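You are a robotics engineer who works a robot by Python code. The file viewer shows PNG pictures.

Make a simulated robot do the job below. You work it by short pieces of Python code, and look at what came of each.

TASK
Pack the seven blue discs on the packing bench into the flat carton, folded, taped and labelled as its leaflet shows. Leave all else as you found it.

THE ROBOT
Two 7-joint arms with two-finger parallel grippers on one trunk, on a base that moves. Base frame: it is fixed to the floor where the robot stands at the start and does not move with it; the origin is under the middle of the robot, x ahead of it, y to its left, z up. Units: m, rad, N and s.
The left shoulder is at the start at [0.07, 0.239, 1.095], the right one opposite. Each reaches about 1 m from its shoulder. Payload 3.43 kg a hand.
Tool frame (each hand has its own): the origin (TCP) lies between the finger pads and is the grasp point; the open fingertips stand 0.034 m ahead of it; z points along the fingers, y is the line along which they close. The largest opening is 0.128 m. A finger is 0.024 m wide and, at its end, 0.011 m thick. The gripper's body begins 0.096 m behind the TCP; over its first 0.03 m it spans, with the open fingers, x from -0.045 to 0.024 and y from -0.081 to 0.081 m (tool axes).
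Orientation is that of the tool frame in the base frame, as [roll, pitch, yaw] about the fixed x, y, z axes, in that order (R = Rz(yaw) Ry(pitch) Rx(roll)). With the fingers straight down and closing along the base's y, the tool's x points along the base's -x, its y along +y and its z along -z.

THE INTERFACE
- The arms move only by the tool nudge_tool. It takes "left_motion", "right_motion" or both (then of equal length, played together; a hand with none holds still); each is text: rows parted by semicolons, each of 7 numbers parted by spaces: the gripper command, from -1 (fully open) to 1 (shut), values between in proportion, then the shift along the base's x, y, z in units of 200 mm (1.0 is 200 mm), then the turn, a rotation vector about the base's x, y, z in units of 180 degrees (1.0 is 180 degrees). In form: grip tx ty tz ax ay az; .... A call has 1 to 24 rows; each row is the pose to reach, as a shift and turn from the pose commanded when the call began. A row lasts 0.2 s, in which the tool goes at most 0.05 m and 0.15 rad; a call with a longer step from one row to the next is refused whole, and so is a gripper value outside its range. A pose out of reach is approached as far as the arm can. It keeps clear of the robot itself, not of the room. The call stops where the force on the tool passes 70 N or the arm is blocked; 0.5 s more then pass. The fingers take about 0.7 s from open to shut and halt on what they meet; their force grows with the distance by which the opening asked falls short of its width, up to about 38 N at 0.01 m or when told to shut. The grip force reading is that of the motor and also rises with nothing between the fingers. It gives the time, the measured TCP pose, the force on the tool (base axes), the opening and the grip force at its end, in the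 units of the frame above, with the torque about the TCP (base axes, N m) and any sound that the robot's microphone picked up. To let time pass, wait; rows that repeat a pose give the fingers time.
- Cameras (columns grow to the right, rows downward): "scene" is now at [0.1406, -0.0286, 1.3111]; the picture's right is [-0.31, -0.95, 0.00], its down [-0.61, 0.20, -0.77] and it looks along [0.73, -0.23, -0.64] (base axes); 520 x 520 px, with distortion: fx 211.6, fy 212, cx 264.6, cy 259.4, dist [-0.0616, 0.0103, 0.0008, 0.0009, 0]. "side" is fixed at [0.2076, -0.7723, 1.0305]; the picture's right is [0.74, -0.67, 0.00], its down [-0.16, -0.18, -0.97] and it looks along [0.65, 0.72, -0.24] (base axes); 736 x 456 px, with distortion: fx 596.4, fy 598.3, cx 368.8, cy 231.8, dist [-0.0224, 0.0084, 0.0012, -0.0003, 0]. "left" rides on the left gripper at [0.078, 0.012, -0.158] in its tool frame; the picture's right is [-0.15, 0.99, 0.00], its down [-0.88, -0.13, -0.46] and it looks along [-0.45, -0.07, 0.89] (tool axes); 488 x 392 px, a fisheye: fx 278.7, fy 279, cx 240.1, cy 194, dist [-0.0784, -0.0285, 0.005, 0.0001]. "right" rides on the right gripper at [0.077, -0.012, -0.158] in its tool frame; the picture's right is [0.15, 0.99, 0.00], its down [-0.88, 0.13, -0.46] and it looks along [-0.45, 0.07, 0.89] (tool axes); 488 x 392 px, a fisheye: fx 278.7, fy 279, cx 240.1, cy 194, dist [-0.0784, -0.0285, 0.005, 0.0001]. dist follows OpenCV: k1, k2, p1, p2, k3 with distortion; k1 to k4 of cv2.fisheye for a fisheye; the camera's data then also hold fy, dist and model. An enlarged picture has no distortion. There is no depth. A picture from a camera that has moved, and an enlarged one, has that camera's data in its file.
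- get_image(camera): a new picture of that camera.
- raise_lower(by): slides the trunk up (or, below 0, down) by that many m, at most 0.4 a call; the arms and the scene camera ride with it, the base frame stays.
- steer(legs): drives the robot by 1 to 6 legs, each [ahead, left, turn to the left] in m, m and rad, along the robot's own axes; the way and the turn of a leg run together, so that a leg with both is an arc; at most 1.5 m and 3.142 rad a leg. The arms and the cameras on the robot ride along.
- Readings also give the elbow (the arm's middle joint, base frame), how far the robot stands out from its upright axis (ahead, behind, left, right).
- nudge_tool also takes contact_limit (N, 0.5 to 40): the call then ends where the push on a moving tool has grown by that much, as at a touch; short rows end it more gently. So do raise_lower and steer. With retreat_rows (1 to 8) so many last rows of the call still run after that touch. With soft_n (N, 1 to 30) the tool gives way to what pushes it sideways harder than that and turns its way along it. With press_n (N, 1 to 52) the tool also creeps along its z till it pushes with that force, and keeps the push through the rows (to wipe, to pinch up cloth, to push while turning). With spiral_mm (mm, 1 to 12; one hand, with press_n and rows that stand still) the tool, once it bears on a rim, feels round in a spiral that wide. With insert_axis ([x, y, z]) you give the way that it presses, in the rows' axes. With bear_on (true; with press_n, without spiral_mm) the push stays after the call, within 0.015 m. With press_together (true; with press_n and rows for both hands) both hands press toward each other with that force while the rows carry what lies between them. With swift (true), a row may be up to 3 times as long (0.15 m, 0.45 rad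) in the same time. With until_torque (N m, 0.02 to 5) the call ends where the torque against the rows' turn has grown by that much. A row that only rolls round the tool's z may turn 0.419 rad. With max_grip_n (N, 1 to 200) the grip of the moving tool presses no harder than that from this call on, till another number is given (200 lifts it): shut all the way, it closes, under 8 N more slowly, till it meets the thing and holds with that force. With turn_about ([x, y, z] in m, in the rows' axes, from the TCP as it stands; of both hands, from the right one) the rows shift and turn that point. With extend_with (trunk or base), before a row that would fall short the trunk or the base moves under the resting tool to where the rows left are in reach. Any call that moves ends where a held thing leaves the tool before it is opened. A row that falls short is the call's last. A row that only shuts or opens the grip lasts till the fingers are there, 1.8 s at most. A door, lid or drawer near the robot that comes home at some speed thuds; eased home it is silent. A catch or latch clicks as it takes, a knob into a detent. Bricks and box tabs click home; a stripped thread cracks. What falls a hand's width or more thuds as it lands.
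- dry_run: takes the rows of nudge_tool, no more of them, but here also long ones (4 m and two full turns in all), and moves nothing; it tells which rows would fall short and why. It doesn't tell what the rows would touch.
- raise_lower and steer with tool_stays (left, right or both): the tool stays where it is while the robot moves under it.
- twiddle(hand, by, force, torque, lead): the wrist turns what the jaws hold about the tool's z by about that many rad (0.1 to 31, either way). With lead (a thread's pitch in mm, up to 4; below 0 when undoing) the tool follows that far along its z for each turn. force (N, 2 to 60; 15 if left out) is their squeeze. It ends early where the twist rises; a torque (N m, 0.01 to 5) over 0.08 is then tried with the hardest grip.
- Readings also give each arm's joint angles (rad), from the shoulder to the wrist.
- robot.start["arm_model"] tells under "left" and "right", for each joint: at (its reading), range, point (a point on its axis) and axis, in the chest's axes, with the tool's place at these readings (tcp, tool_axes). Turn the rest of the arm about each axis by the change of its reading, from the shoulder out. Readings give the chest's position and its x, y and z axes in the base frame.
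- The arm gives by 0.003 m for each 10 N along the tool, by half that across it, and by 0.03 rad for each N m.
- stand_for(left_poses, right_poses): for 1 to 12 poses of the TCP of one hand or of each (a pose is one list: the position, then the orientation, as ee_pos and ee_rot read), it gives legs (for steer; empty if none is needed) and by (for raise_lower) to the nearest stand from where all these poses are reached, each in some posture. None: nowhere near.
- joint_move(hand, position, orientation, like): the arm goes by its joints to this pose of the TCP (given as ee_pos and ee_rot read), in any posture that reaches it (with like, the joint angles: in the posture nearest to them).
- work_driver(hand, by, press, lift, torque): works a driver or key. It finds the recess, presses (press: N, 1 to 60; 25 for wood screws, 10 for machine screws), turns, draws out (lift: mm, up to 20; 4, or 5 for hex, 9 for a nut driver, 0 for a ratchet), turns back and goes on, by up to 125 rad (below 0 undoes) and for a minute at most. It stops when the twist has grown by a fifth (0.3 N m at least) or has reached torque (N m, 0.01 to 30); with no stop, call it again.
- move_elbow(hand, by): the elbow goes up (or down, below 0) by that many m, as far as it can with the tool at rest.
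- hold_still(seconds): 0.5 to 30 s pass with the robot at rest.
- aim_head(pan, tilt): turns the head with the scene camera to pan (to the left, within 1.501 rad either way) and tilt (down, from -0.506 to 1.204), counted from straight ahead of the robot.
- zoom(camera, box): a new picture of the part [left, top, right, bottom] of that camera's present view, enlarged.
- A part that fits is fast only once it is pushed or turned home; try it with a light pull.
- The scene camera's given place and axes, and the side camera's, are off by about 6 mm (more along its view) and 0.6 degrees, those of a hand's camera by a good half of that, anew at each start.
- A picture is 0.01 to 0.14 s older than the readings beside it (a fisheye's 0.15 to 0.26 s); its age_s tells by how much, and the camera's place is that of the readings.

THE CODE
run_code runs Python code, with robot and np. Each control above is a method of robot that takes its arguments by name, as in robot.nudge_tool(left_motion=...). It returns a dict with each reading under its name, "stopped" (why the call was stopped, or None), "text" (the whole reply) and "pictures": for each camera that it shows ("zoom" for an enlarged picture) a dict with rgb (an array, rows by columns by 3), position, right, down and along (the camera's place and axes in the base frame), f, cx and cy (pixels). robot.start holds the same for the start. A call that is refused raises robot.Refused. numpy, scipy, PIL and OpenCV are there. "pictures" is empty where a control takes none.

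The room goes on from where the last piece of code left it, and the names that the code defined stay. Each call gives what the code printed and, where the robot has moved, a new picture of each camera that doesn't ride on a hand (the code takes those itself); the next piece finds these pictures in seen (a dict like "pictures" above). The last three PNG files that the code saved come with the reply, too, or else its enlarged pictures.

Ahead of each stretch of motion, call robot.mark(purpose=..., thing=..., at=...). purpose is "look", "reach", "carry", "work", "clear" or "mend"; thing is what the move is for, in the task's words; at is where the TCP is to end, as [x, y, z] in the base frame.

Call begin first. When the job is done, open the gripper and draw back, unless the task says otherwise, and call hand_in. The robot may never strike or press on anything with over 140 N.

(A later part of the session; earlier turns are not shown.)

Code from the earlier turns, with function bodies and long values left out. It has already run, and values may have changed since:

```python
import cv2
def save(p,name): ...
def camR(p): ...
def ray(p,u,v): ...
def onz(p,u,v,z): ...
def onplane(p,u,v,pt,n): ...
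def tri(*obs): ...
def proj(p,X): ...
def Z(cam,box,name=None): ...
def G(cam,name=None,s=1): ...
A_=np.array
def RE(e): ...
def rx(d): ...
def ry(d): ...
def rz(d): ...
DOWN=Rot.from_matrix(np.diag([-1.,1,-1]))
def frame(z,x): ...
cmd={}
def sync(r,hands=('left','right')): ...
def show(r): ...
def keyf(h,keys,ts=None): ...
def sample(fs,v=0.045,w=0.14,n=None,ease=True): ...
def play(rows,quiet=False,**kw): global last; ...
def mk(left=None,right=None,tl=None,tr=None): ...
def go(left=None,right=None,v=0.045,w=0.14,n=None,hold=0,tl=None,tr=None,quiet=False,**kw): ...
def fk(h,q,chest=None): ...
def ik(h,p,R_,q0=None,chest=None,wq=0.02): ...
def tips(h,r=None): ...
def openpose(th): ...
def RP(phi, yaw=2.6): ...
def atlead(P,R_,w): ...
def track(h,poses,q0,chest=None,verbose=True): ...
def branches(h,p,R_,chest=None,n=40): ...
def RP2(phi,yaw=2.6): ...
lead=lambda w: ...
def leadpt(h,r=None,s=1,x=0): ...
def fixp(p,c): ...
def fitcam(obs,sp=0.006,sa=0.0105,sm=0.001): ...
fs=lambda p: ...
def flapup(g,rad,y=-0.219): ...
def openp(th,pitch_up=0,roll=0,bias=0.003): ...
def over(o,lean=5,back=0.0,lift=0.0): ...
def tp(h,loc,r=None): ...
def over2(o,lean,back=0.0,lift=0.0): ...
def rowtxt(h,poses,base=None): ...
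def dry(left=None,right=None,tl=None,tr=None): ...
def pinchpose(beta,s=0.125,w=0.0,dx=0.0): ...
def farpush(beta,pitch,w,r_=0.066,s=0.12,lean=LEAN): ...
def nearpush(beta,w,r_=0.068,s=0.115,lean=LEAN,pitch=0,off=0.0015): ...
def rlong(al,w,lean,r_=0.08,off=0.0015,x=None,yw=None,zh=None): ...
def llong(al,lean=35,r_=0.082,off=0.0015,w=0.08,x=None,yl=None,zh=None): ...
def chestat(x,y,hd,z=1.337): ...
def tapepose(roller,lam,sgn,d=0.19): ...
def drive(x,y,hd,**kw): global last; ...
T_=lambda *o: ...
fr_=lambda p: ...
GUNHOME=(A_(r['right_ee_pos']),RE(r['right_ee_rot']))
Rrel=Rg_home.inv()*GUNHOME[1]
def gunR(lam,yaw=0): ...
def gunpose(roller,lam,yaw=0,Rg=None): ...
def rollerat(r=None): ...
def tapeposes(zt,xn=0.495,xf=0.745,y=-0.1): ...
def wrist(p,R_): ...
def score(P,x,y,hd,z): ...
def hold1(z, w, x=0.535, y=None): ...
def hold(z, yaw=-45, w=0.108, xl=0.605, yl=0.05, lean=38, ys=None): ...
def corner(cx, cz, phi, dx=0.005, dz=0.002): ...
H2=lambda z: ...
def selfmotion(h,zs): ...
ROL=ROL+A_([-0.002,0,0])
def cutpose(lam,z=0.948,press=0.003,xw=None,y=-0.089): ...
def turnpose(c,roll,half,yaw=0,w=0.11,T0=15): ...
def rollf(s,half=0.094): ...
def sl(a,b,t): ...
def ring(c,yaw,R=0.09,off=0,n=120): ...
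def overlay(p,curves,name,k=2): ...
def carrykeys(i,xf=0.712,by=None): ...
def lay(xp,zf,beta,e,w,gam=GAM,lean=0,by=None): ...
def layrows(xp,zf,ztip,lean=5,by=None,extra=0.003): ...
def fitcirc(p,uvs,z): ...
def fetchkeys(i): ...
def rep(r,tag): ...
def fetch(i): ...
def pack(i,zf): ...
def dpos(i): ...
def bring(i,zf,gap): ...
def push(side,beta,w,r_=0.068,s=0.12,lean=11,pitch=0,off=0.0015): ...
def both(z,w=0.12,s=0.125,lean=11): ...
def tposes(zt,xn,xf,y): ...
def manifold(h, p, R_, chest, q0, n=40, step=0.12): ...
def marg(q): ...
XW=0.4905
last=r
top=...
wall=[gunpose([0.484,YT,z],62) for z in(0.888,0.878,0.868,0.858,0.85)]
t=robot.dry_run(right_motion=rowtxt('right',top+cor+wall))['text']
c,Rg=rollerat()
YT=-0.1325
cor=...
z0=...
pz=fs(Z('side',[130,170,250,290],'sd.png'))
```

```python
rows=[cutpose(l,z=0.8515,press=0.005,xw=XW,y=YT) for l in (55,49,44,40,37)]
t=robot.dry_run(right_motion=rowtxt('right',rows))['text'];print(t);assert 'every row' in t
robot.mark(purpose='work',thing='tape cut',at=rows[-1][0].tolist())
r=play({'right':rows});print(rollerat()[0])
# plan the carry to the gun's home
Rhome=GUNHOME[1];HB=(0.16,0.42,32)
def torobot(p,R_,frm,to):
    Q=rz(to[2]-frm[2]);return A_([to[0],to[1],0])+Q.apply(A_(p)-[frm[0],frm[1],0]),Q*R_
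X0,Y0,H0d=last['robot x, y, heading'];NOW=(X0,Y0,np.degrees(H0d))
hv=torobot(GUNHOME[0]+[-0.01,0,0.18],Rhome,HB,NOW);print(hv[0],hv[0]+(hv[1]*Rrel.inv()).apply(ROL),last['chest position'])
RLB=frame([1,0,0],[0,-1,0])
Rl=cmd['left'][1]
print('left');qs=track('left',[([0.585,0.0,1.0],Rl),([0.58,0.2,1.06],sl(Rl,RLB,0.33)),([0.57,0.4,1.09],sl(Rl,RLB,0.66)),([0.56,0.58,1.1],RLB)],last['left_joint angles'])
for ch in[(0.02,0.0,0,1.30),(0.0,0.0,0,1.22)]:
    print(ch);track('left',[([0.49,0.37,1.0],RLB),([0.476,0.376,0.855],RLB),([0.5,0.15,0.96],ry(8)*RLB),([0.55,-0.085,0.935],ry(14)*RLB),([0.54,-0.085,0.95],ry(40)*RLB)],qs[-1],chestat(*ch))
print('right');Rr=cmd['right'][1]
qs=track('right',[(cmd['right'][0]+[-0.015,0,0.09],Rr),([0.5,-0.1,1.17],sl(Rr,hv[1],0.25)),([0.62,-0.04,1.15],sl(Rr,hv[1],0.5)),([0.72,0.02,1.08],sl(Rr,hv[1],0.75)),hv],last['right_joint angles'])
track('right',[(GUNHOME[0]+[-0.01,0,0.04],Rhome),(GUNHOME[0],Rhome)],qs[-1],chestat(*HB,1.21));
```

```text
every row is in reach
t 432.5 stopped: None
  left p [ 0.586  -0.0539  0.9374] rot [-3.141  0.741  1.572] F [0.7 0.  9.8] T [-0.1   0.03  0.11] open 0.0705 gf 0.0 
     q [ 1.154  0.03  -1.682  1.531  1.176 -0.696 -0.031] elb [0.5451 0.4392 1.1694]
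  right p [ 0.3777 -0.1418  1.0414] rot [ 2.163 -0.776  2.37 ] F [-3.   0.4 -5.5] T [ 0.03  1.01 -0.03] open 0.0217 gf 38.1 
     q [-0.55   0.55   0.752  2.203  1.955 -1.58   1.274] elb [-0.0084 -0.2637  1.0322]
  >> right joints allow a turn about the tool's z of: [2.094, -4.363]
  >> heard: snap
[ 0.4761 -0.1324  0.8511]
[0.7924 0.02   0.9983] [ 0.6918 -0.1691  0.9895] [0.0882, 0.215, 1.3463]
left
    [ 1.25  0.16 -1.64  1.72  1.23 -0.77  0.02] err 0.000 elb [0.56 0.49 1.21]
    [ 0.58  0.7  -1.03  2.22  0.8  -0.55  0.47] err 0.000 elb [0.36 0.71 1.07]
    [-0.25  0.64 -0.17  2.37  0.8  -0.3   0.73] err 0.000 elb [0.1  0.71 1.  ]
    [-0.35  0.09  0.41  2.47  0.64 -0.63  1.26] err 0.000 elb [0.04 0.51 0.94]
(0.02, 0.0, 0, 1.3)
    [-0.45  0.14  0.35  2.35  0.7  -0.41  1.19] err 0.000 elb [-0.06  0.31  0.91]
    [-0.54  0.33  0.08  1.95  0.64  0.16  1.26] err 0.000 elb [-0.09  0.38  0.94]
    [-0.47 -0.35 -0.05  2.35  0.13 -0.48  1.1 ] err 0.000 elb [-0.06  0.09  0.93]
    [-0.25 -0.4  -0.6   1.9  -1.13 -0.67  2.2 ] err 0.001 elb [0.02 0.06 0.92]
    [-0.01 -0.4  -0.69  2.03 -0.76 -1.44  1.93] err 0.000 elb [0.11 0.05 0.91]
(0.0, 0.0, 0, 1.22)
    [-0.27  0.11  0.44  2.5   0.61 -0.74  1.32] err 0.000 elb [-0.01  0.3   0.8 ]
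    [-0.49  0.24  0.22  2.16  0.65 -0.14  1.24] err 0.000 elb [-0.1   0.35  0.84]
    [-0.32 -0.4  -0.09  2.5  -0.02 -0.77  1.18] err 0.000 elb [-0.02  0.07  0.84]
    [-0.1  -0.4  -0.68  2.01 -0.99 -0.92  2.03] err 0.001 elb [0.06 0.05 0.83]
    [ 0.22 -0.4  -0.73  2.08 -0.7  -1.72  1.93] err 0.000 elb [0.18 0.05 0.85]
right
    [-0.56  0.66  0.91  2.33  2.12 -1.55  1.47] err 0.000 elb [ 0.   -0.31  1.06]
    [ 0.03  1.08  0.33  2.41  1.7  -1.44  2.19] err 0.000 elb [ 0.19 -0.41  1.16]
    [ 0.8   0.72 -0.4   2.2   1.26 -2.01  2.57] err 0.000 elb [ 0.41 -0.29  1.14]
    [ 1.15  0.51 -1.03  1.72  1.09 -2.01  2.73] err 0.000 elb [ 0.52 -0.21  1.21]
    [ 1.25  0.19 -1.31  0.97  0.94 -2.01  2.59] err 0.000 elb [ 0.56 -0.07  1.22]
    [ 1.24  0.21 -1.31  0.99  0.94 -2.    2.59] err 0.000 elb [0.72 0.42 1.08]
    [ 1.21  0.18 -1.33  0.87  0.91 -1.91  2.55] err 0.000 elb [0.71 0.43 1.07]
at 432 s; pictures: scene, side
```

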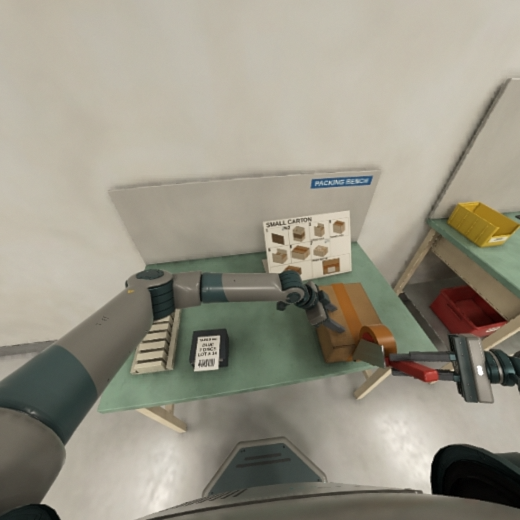

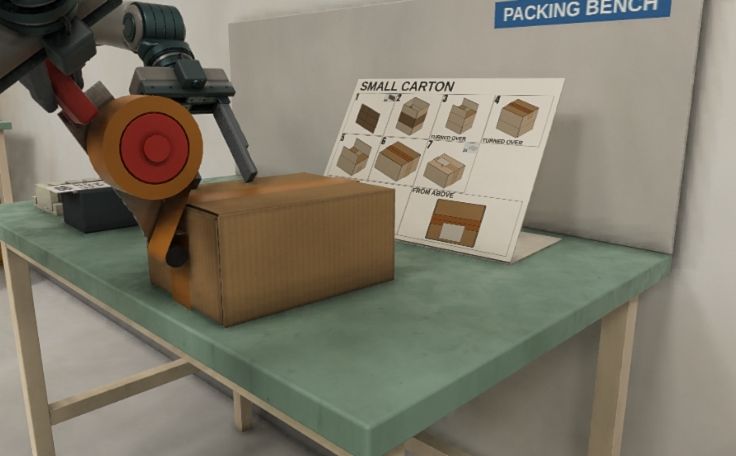

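```python
LY=-30
RLB=rz(LY)*frame([1,0,0],[0,-1,0])
LB=(0.03,0.06,0)
stand=torobot([0.44,0.40,1.10],RLB,LB,NOW)
pL=cmd['left'][0]
L=[(pL+[0,0.01,0.04],Rl,0.07),([0.585,0.08,1.02],sl(Rl,RLB,0.15),0.06),([0.60,0.33,1.06],sl(Rl,RLB,0.55),0.045),(stand[0],stand[1],0.03)]
G1=gunpose([0.458,-0.136,0.858],37);G2=gunpose([0.452,-0.14,0.93],35)
Rk=[G1,G2,([0.47,-0.125,1.18],sl(G2[1],hv[1],0.2),0),([0.60,-0.08,1.165],sl(G2[1],hv[1],0.5),0),([0.71,-0.03,1.085],sl(G2[1],hv[1],0.78),0),(hv[0]+[-0.02,0,0],hv[1],0)]
rows=sample(mk(L,Rk))
for (p,R_,w),(q,Rq,_) in zip(rows['right'],rows['left']):
    Rg=R_*Rrel.inv();print(np.round(p,3),'roller',np.round(p+Rg.apply(ROL),3),'roll',np.round(p+Rg.apply([0.09,0.02,-0.01]),3),'| left',np.round(q,3))
dry(left=L,right=Rk)
qs=track('left',[x[:2] for x in L],last['left_joint angles'])
for zc in(1.345,1.27):
    print(zc);track('left',[([0.44,0.40,0.87],RLB),([0.476,0.39,0.855],RLB),([0.5,0.15,0.96],ry(8)*RLB),([0.55,-0.068,0.935],ry(14)*RLB),([0.50,-0.04,0.95],ry(14)*RLB)],qs[-1],chestat(*LB,zc))
```

```text
[ 0.362 -0.144  1.044] roller [ 0.462 -0.135  0.855] roll [ 0.432 -0.134  0.984] | left [ 0.584 -0.052  0.954]
[ 0.357 -0.147  1.075] roller [ 0.455 -0.138  0.885] roll [ 0.427 -0.137  1.014] | left [ 0.585 -0.031  0.986]
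[ 0.358 -0.149  1.115] roller [ 0.453 -0.14   0.923] roll [ 0.426 -0.139  1.053] | left [0.585 0.007 1.002]
[ 0.364 -0.148  1.137] roller [ 0.454 -0.151  0.942] roll [ 0.431 -0.142  1.072] | left [0.585 0.048 1.013]
[ 0.394 -0.142  1.158] roller [ 0.475 -0.164  0.961] roll [ 0.458 -0.145  1.091] | left [0.585 0.089 1.022]
[ 0.433 -0.134  1.173] roller [ 0.505 -0.174  0.975] roll [ 0.494 -0.144  1.104] | left [0.586 0.124 1.029]
[ 0.47  -0.125  1.18 ] roller [ 0.531 -0.184  0.983] roll [ 0.527 -0.144  1.11 ] | left [0.589 0.162 1.036]
[ 0.499 -0.117  1.179] roller [ 0.548 -0.197  0.986] roll [ 0.552 -0.144  1.108] | left [0.592 0.199 1.042]
[ 0.527 -0.107  1.177] roller [ 0.563 -0.207  0.99 ] roll [ 0.576 -0.144  1.107] | left [0.595 0.236 1.047]
[ 0.555 -0.097  1.173] roller [ 0.577 -0.215  0.995] roll [ 0.598 -0.143  1.105] | left [0.598 0.272 1.051]
[ 0.582 -0.087  1.169] roller [ 0.59  -0.222  1.002] roll [ 0.619 -0.141  1.103] | left [0.6   0.306 1.056]
[ 0.608 -0.077  1.163] roller [ 0.602 -0.226  1.009] roll [ 0.64  -0.138  1.101] | left [0.6   0.339 1.062]
[ 0.635 -0.066  1.15 ] roller [ 0.614 -0.228  1.011] roll [ 0.661 -0.134  1.092] | left [0.596 0.372 1.067]
[ 0.661 -0.055  1.131] roller [ 0.627 -0.228  1.009] roll [ 0.681 -0.129  1.079] | left [0.588 0.403 1.072]
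[ 0.686 -0.043  1.109] roller [ 0.638 -0.225  1.005] roll [ 0.7   -0.123  1.063] | left [0.576 0.434 1.078]
[ 0.709 -0.031  1.086] roller [ 0.647 -0.218  1.002] roll [ 0.717 -0.115  1.047] | left [0.561 0.464 1.083]
[ 0.729 -0.017  1.064] roller [ 0.655 -0.209  1.001] roll [ 0.732 -0.105  1.033] | left [0.544 0.494 1.088]
[ 0.748 -0.003  1.039] roller [ 0.662 -0.195  0.997] roll [ 0.745 -0.093  1.016] | left [0.524 0.522 1.093]
[0.765 0.012 1.012] roller [ 0.669 -0.179  0.992] roll [ 0.757 -0.079  0.998] | left [0.502 0.549 1.098]
[0.772 0.02  0.998] roller [ 0.672 -0.169  0.99 ] roll [ 0.762 -0.072  0.988] | left [0.491 0.563 1.1  ]
20 rows: right hand would fall short: row 16, 17, 18, 19, 20 (row 16: joint 1, 2 at its end (1 is at the shoulder); short by 0.007 m and 0.017 rad; another posture of the arm reaches the last pose; with extend_with the robot looks for a place from which the rows are in reach)
    [ 1.2   0.05 -1.66  1.59  1.21 -0.74 -0.  ] err 0.000 elb [0.55 0.45 1.19]
    [ 1.1   0.42 -1.52  1.93  1.15 -0.64  0.2 ] err 0.000 elb [0.51 0.6  1.17]
    [ 0.44  0.98 -0.89  2.12  1.81 -0.26 -0.1 ] err 0.001 elb [0.28 0.8  1.12]
    [ 0.16  1.62 -1.25  2.37  1.48  0.9   0.98] err 0.000 elb [0.16 0.89 1.34]
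1.345
    [ 0.13  1.16 -1.38  1.77  1.19  1.01  1.16] err 0.000 elb [0.13 0.68 1.15]
    [ 0.19  1.1  -1.37  1.69  1.19  0.95  1.19] err 0.000 elb [0.15 0.67 1.13]
    [ 0.52  0.83 -1.59  2.21  2.12  0.95  0.19] err 0.001 elb [0.26 0.59 1.07]
    [ 0.61  0.28 -1.58  1.89  2.44  1.08 -0.03] err 0.000 elb [0.34 0.39 1.  ]
    [ 0.56  0.35 -1.61  2.06  2.4   1.17 -0.08] err 0.000 elb [0.32 0.42 0.99]
1.27
    [ 0.12  1.3  -1.33  2.    1.28  0.95  1.07] err 0.000 elb [0.13 0.71 1.13]
    [ 0.18  1.24 -1.31  1.93  1.3   0.88  1.09] err 0.000 elb [0.14 0.69 1.1 ]
    [ 0.62  0.86 -1.59  2.41  2.31  1.04  0.03] err 0.001 elb [0.28 0.6  1.02]
    [ 0.71  0.28 -1.56  2.06  2.59  1.22 -0.14] err 0.000 elb [0.37 0.39 0.95]
    [ 0.66  0.33 -1.59  2.23  2.54  1.33 -0.19] err 0.000 elb [0.35 0.41 0.94]
at 432 s; pictures: scene, side
```

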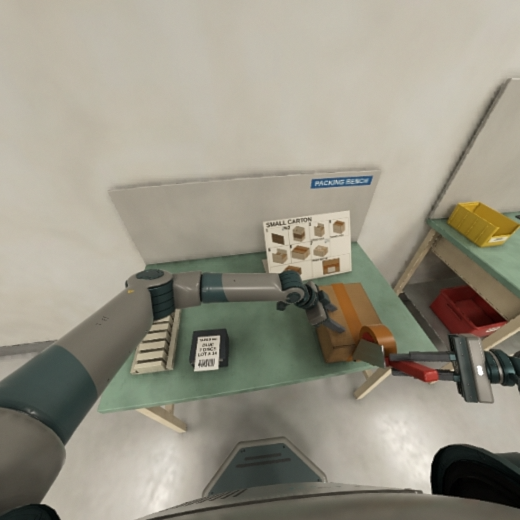

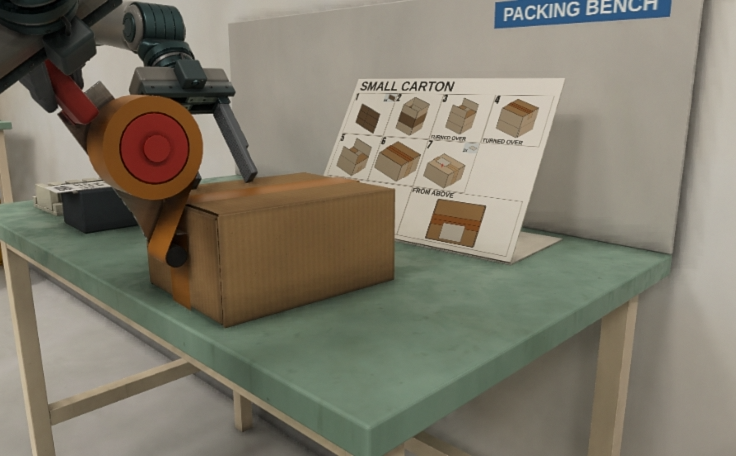

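```python
hv2=(hv[0]+[-0.02,0,0],hv[1],0)
cands={}
for nm,(xm,lam,zr) in {'a':(0.66,10,0.965),'b':(0.70,0,0.965),'c':(0.62,0,0.96),'d':(0.72,10,0.965)}.items():
    G3=gunpose([0.50,-0.14,0.96],26);G4=gunpose([xm,-0.14,zr],lam)
    Rk=[G1,G2,G3,G4,([0.735,-0.075,1.15],sl(G4[1],hv[1],0.4),0),([0.76,-0.02,1.08],sl(G4[1],hv[1],0.75),0),hv2]
    cands[nm]=Rk;print(nm);dry(right=Rk)
```

```text
a
22 rows: every row is in reach
b
24 rows: every row is in reach
c
22 rows: every row is in reach
d
24 rows: every row is in reach
at 432 s; pictures: scene, side
```

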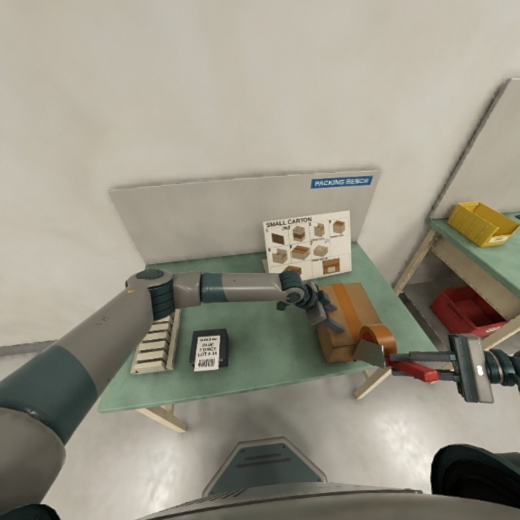

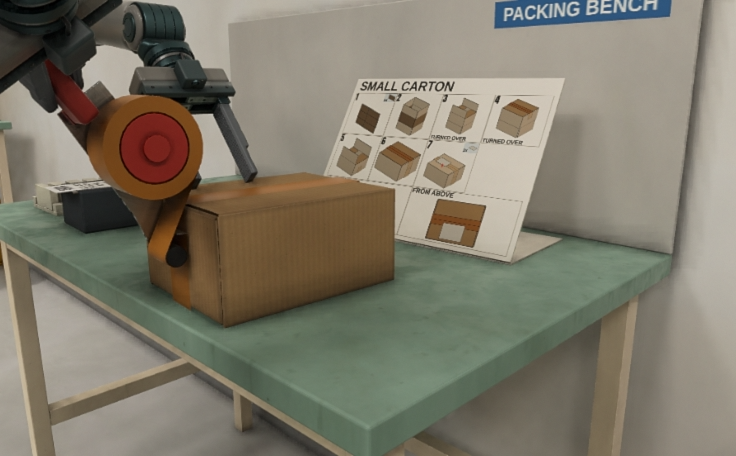

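```python
Rk=cands['a']
assert dry(left=L,right=Rk)
robot.mark(purpose='carry',thing='tape gun',at=(GUNHOME[0]+[-0.01,0,0.18]).tolist())
r=go(left=L,right=Rk)
ps=Z('scene',[295,260,415,380],'s.png');pz=fs(Z('side',[120,150,410,340],'sd.png'))
```

```text
23 rows: every row is in reach
t 439.6 stopped: None
  left p [0.4921 0.5631 1.0994] rot [-1.572 -0.002 -2.081] F [-0.1 -0.9  2. ] T [ 0.03  0.04 -0.01] open 0.0298 gf 0.1 
     q [-0.829  0.787  0.37   2.386  2.403 -0.166 -0.038] elb [-0.0435  0.7694  1.1283]
  right p [0.7725 0.0207 0.9994] rot [-3.142  0.529  1.239] F [ 0.   0.2 -4.7] T [ 0.45 -0.02  0.01] open 0.0217 gf 38.4 
     q [ 1.363  0.269 -1.587  1.131  1.225 -1.913  2.763] elb [ 0.5705 -0.1011  1.2606]
  >> left joints allow a turn about the tool's z of: [3.665, -3.491]
  >> right joints allow a turn about the tool's z of: [0.175, -5.76]
at 440 s; pictures: scene, side, s.png, sd.png
```

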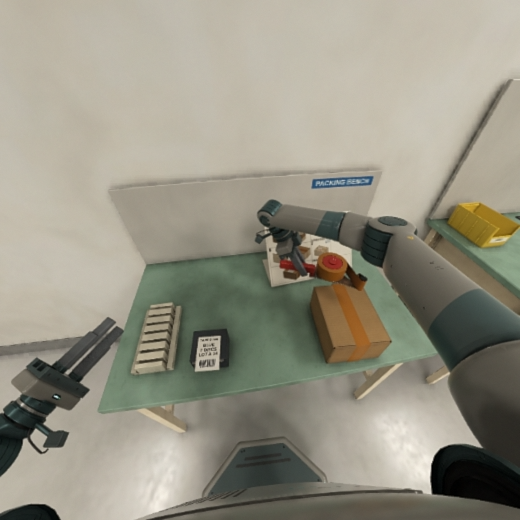

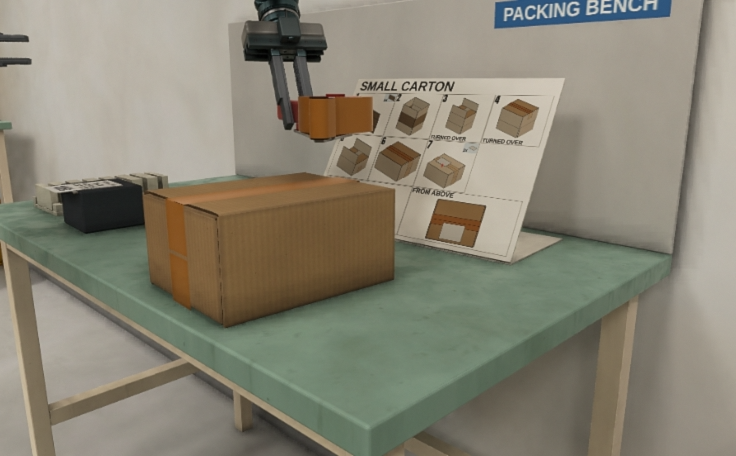

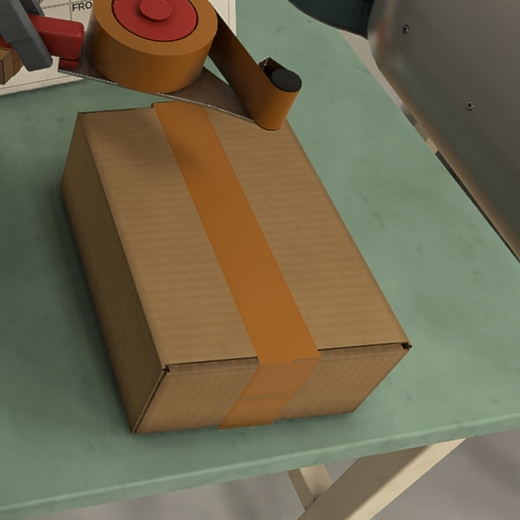

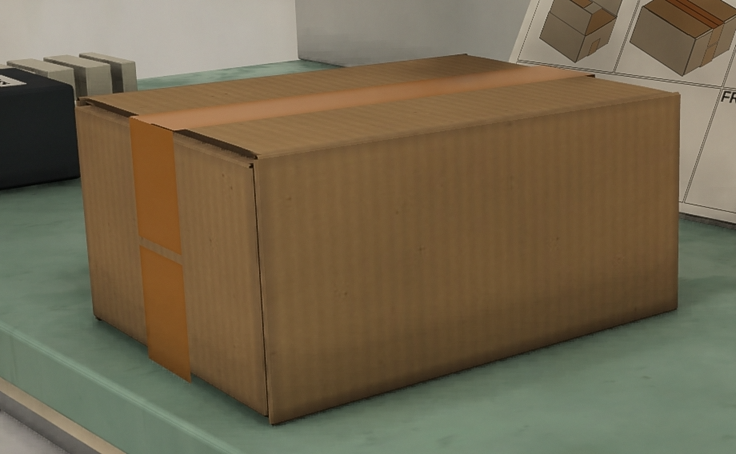

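```python
robot.mark(purpose='carry',thing='tape gun',at=GUNHOME[0].tolist())
r=drive(*HB);show(r)
pr=fr_(G('right','r.png',2))
```

```text
base [0.1592, 0.4197, 0.565]
t 442.0 stopped: None
  left p [0.3226 0.928  1.1004] rot [-1.572 -0.004 -1.521] F [ 1.  -0.7  0.8] T [ 0.   -0.03 -0.01] open 0.0298 gf 0.0 
     q [-0.829  0.787  0.37   2.386  2.403 -0.166 -0.038] elb [-0.2405  0.8185  1.1278]
  right p [0.8466 0.6179 0.9987] rot [-3.14   0.526  1.799] F [ 0.4  0.6 -3.8] T [0.36 0.17 0.  ] open 0.0217 gf 37.9 
     q [ 1.361  0.267 -1.585  1.129  1.225 -1.911  2.763] elb [0.7425 0.4073 1.2609]
at 442 s; pictures: scene, side, r.png
```

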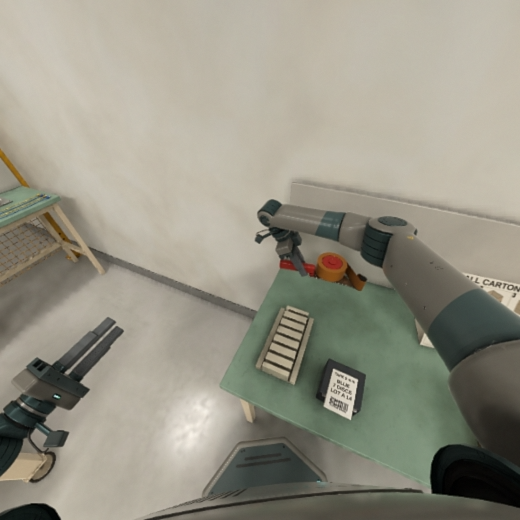

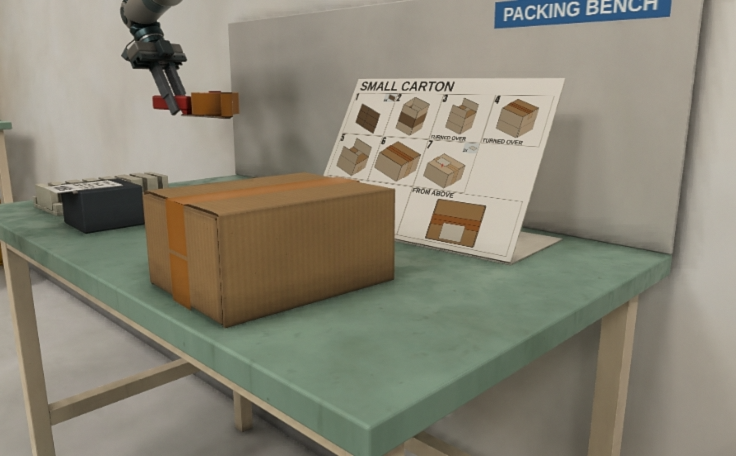

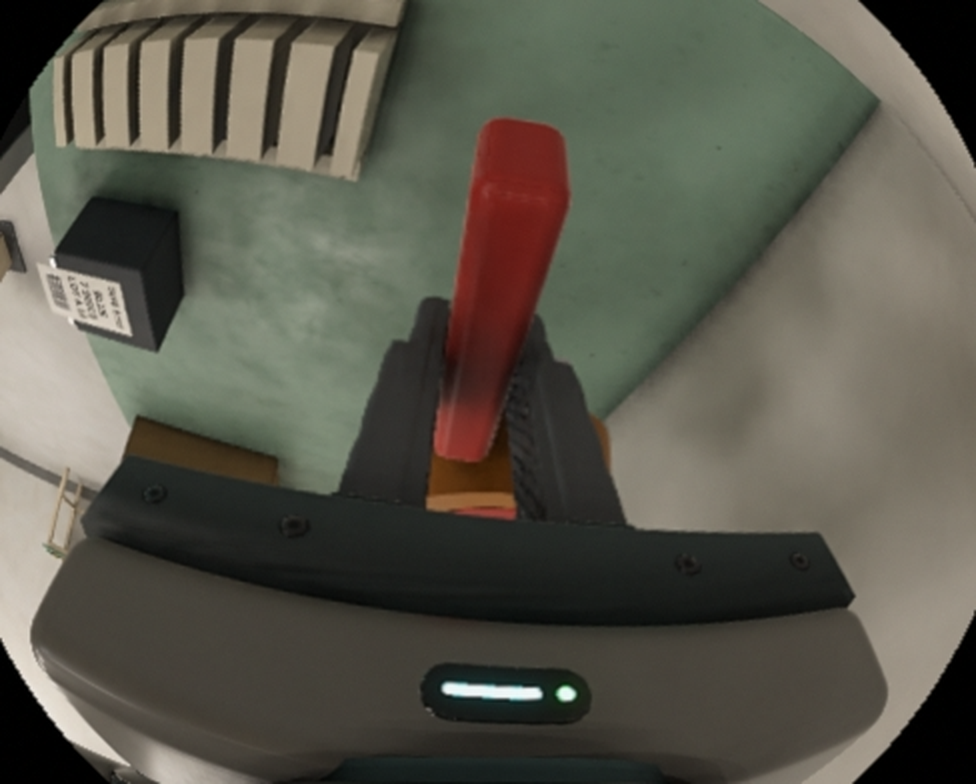

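```python
p=seen['scene'];print(onz(p,45,478,0.0),onz(p,5,465,0.15),onz(p,0,450,0.3))
pl=G('left','l.png',1.5);Z('scene',[0,380,140,520],'s.png')
gh=GUNHOME[0]
dry(right=[(gh+[-0.005,0,0.10],Rhome,0),(gh+[0,0,0.08],Rhome,0)])
```

```text
[-0.2841  1.521   0.    ] [-0.2989  1.6529  0.15  ] [-0.2258  1.6133  0.3   ]
4 rows: every row is in reach
at 442 s; pictures: scene, side, l.png, s.png
```

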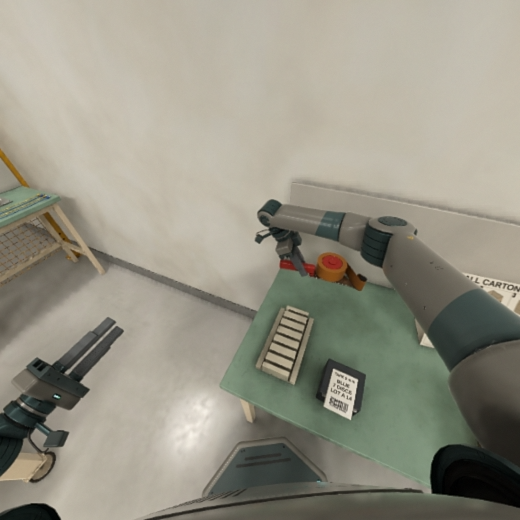

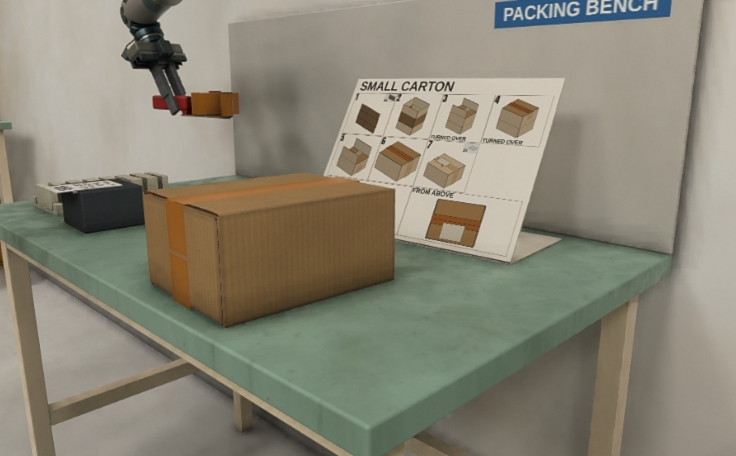

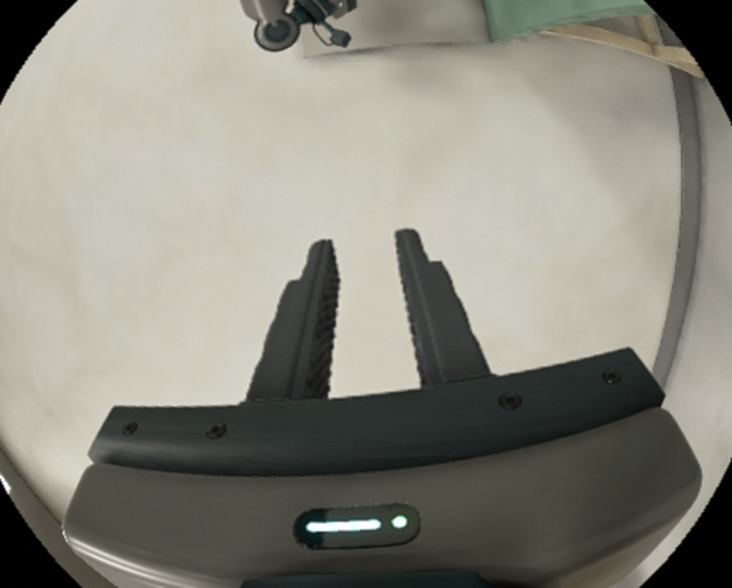

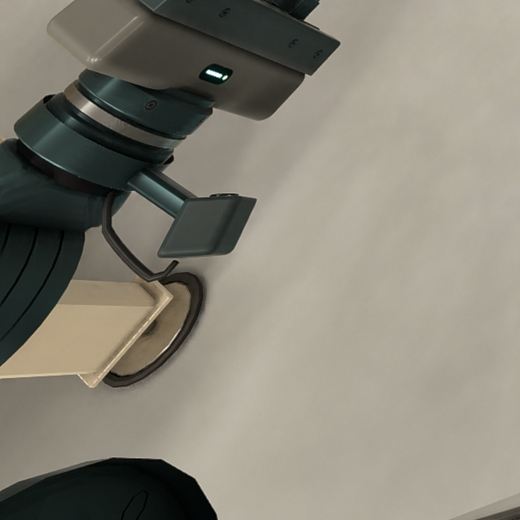

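```python
robot.mark(purpose='carry',thing='tape gun',at=gh.tolist())
r=robot.raise_lower(by=-0.08);last=r;sync(r)
tgt=A_([gh[0]-0.002,gh[1],0.8168])
K=[(tgt+[-0.003,0,0.035],Rhome,0),(tgt+[0,0,0.008],Rhome,0),(tgt,Rhome,0)]
assert dry(right=K)
r=go(right=K,v=0.022,hold=1);assert not r['stopped']
pr=fr_(G('right','r.png',1.5))
```

```text
4 rows: every row is in reach
t 445.2 stopped: None
  left p [0.3215 0.9287 1.0213] rot [-1.571  0.    -1.521] F [ 0.1  0.8 -0.9] T [-0.03 -0.01 -0.01] open 0.0298 gf 0.1 
     q [-0.827  0.789  0.372  2.386  2.393 -0.164 -0.026] elb [-0.2373  0.8209  1.0455]
  right p [0.8759 0.6189 0.8173] rot [-3.139  0.523  1.787] F [-0.5  0.6 -4.2] T [ 0.36  0.15 -0.02] open 0.0217 gf 38.5 
     q [ 1.239  0.157 -1.607  0.787  1.122 -1.724  2.599] elb [0.7103 0.4412 1.1266]
  >> right joints allow a turn about the tool's z of: [0.349, -5.585]
at 445 s; pictures: scene, side, r.png
```

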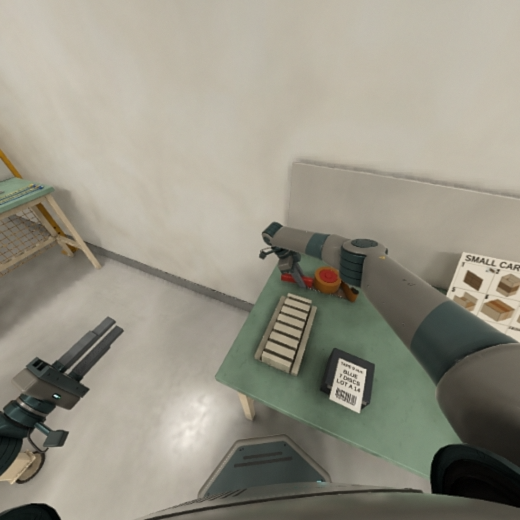

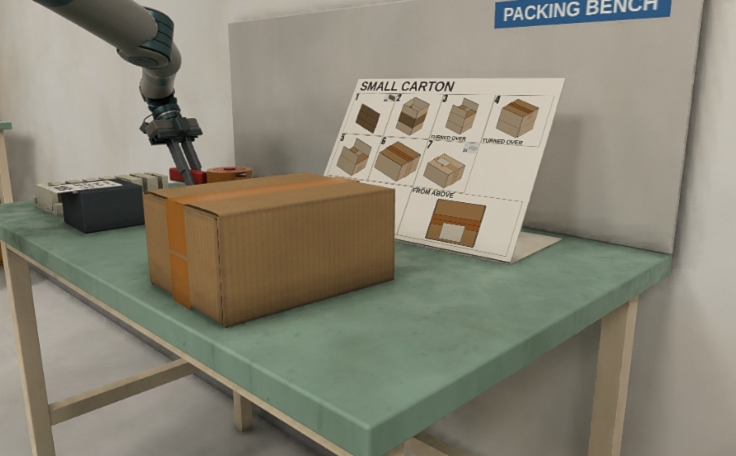

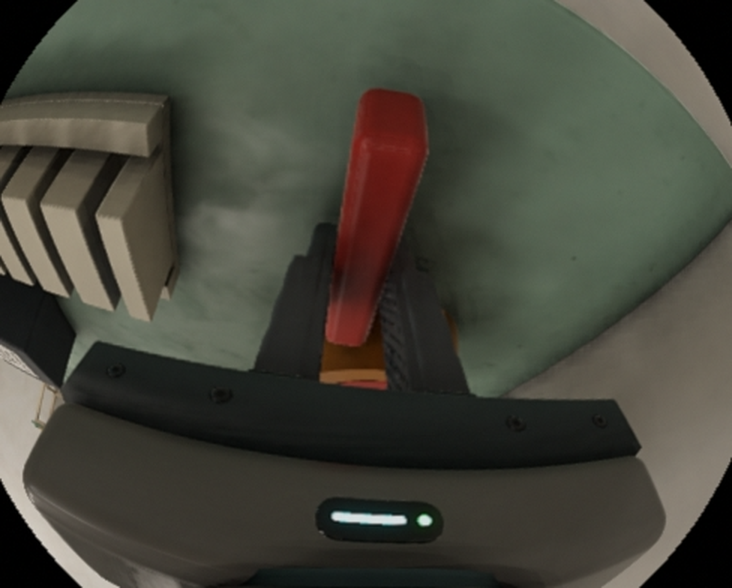

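```python
X0,Y0,H0d=last['robot x, y, heading'];NOW=(X0,Y0,np.degrees(H0d))
RPIN=rx(22)*DOWN
sb=torobot([0.665,-0.19,1.03],RPIN,LB,NOW);print(sb[0])
t2=tgt-[0,0,0.0015]
r=go(right=[(t2,Rhome,0)],n=1,quiet=True);print(r['right_force'])
robot.mark(purpose='clear',thing='tape gun',at=sb[0].tolist())
r=go(right=[(t2,Rhome,0.05)],n=1,quiet=True);print(r['right_opening'])
K=[(t2+[-0.003,0.012,0.045],Rhome,0.05),(t2+[-0.015,0.005,0.10],sl(Rhome,sb[1],0.15),0.045),(t2+[-0.035,-0.035,0.17],sl(Rhome,sb[1],0.55),0.04),(sb[0],sb[1],0.03)]
assert dry(right=K)
r=go(right=K);assert not r['stopped']
robot.mark(purpose='reach',thing='label',at=[0.44,0.40,0.87])
r=drive(*LB);show(r)
ps=Z('scene',[110,290,200,380],'s.png');pl=G('left','l.png',2)
```

```text
[0.8297 0.5471 1.03  ]
[0.4, 0.2, -4.4]
0.0496
17 rows: every row is in reach
t 451.1 stopped: None
  left p [0.3229 0.9254 1.0202] rot [-1.571  0.    -1.521] F [0.1 0.2 0. ] T [-0.02  0.03  0.  ] open 0.0298 gf 0.1 
     q [-0.826  0.791  0.37   2.384  2.393 -0.164 -0.024] elb [-0.2371  0.8224  1.0456]
  right p [0.8305 0.5469 1.028 ] rot [ 2.756  0.005 -2.582] F [ 0.6 -0.2 -0.2] T [-0.01  0.02  0.  ] open 0.0308 gf 0.1 
     q [ 1.365  0.869 -1.306  1.663  1.717 -1.414  0.764] elb [0.7617 0.1548 1.213 ]
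  >> right joints allow a turn about the tool's z of: [2.269, -3.665]
base [0.0289, 0.0561, 0.007]
t 454.0 stopped: None
  left p [0.434  0.4042 1.0216] rot [-1.573 -0.001 -2.077] F [-0.3 -0.7  0.3] T [0.05 0.04 0.02] open 0.0298 gf 0.1 
     q [-0.827  0.791  0.372  2.386  2.393 -0.164 -0.024] elb [-0.0987  0.6108  1.0471]
  right p [ 0.6642 -0.1845  1.0283] rot [ 2.762  0.005 -3.134] F [ 0.6 -0.3 -0.2] T [ 0.01 -0.02  0.  ] open 0.0308 gf 0.0 
     q [ 1.367  0.866 -1.307  1.662  1.717 -1.419  0.766] elb [ 0.4022 -0.4825  1.2132]
at 454 s; pictures: scene, side, s.png, l.png
```

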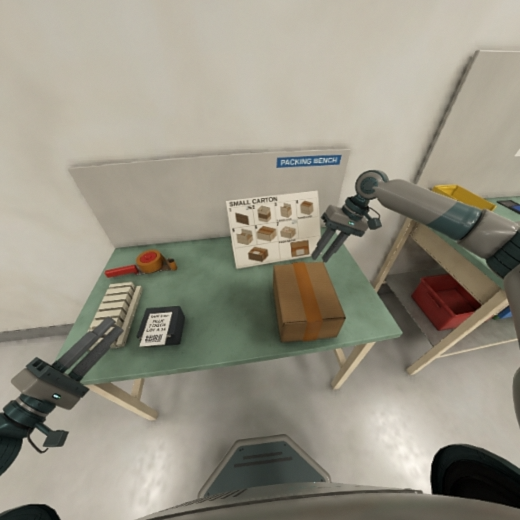

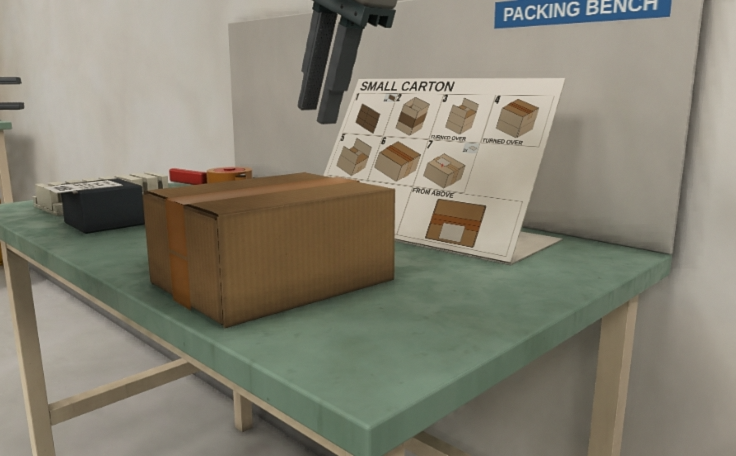

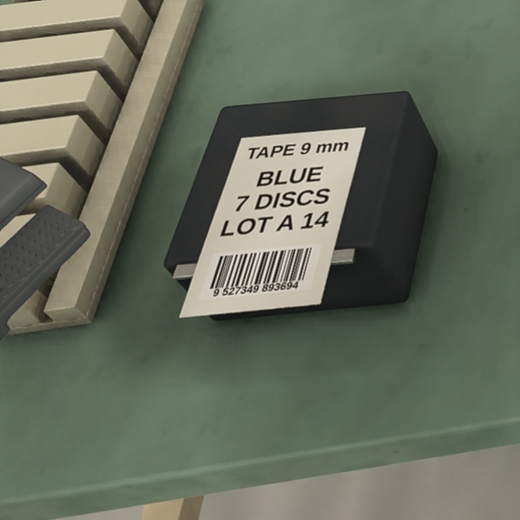

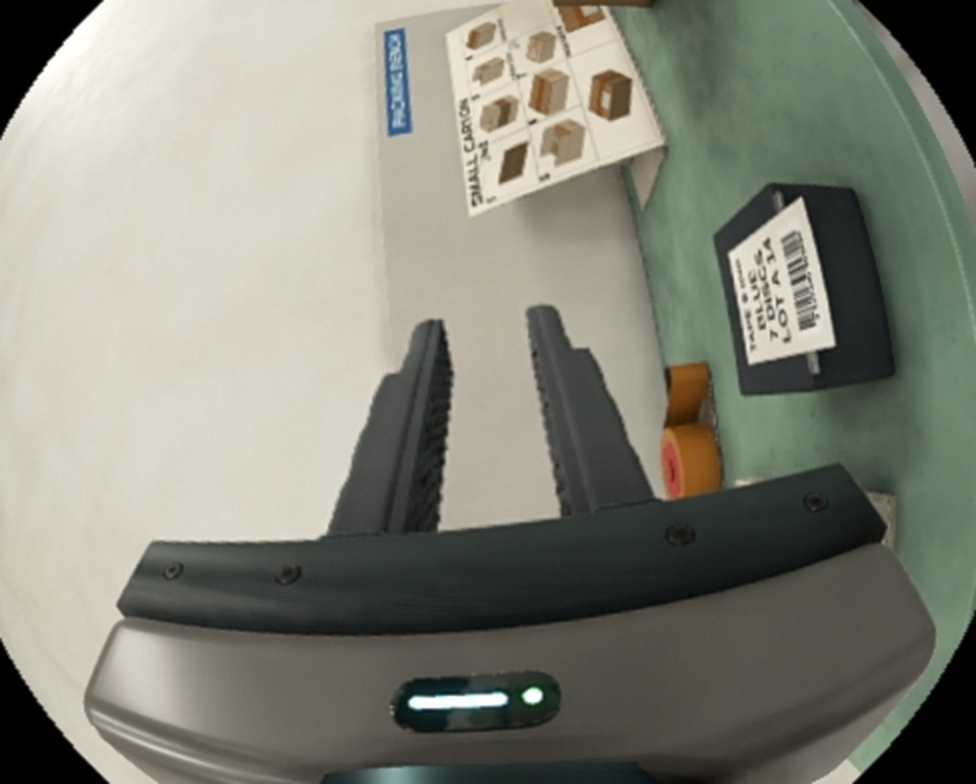

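```python
pz=fs(Z('side',[35,165,145,215],'sd.png'));pf=fs(Z('side',[395,180,535,265],'lf.png'));pg=Z('scene',[232,218,312,272],'lf2.png')
obs={'nearL':[(ps,179,319),(pl,835/2,345/2)],'nearR':[(ps,321,305),(pl,803/2,197/2)],'farL':[(ps,242,138),(pl,749/2,366/2)],'farR':[(ps,365,127),(pl,728/2,254/2)],'lipL':[(ps,173,277),(pl,819/2,372/2)],'lipR':[(ps,354,261),(pl,781/2,193/2)]}
for k,o in obs.items(): print(k,tri(*o))
```

```text
nearL (array([0.4803, 0.408 , 0.8559]), [0.0001, 0.0001])
nearR (array([0.4833, 0.3331, 0.8528]), [0.0006, 0.0006])
farL (array([0.5978, 0.4106, 0.8538]), [0.0003, 0.0003])
farR (array([0.5986, 0.3344, 0.8543]), [0.0002, 0.0002])
lipL (array([0.5066, 0.4206, 0.853 ]), [0.001, 0.001])
lipR (array([0.5096, 0.3218, 0.8503]), [0.0005, 0.0005])
at 454 s; pictures: sd.png, lf.png, lf2.png
```

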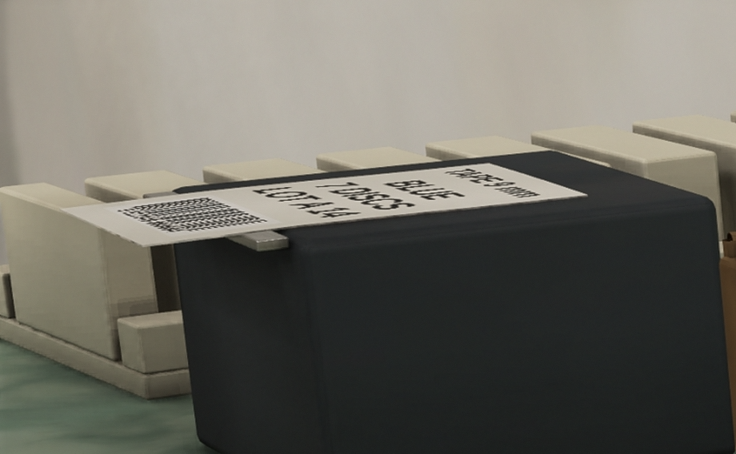

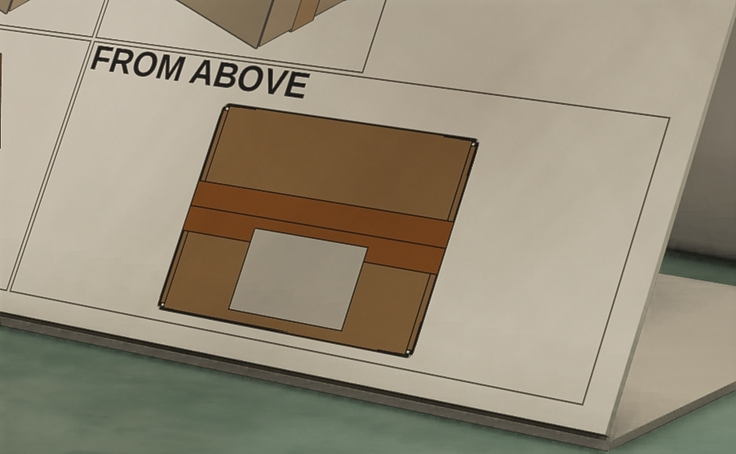

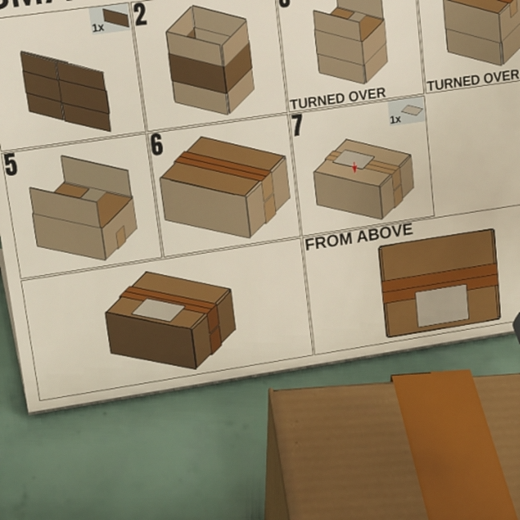

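```python
H_=cv2.getPerspectiveTransform(np.float32([(228,104),(478,140),(410,356),(160,308)]),np.float32([(-0.1265,0.0965),(0.1265,0.0965),(0.1265,-0.0965),(-0.1265,-0.0965)]))
print(cv2.perspectiveTransform(np.float32([[(254,228),(367,246),(342,331),(229,309)]]),H_))
print('side',onplane(pz,144,246,[0,0.334,0],[0,1,0]),onplane(pz,588,196,[0,0.335,0],[0,1,0]),onplane(pz,60,209,[0,0.41,0],[0,1,0]))
zt=RLB.apply([0,0,1])
def lab(tip,R_=RLB,w=0.024): return A_(tip)-0.034*R_.apply([0,0,1]),R_,w
TIP=A_([0.497,0.372,0.855])
pre=lab(TIP-0.04*zt)
K=[(pre[0]+[-0.004,0,0.04],RLB,0.026),pre]
assert dry(left=K+[lab(TIP)])
robot.mark(purpose='reach',thing='label',at=lab(TIP)[0].tolist())
r=go(left=K)
pl=G('left','l.png',2);pz=fs(Z('side',[0,160,130,220],'sd.png'));ps=Z('scene',[110,295,195,380],'s.png')
```

```text
[[[-0.0594 -0.0112]
  [ 0.0548 -0.0101]
  [ 0.0568 -0.0864]
  [-0.0578 -0.0859]]]
side [0.4879 0.334  0.8521] [0.6018 0.335  0.8534] [0.4873 0.41   0.8523]
6 rows: every row is in reach
t 456.6 stopped: None
  left p [0.4339 0.4104 0.8539] rot [-1.571 -0.005 -2.093] F [-0.2  0.8  0.2] T [ 0.    0.02 -0.02] open 0.0238 gf 0.1 
     q [-0.625  0.461  0.253  1.955  2.356 -0.595 -0.305] elb [-0.0996  0.4964  0.9436]
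  right p [ 0.6658 -0.1839  1.0292] rot [ 2.762  0.005 -3.134] F [ 0.2 -0.2  0. ] T [0.01 0.   0.02] open 0.0308 gf 0.1 
     q [ 1.367  0.866 -1.307  1.66   1.717 -1.419  0.766] elb [ 0.4022 -0.4825  1.2132]
  >> left joints allow a turn about the tool's z of: [2.967, -3.665]
at 457 s; pictures: scene, side, l.png, sd.png, s.png
```

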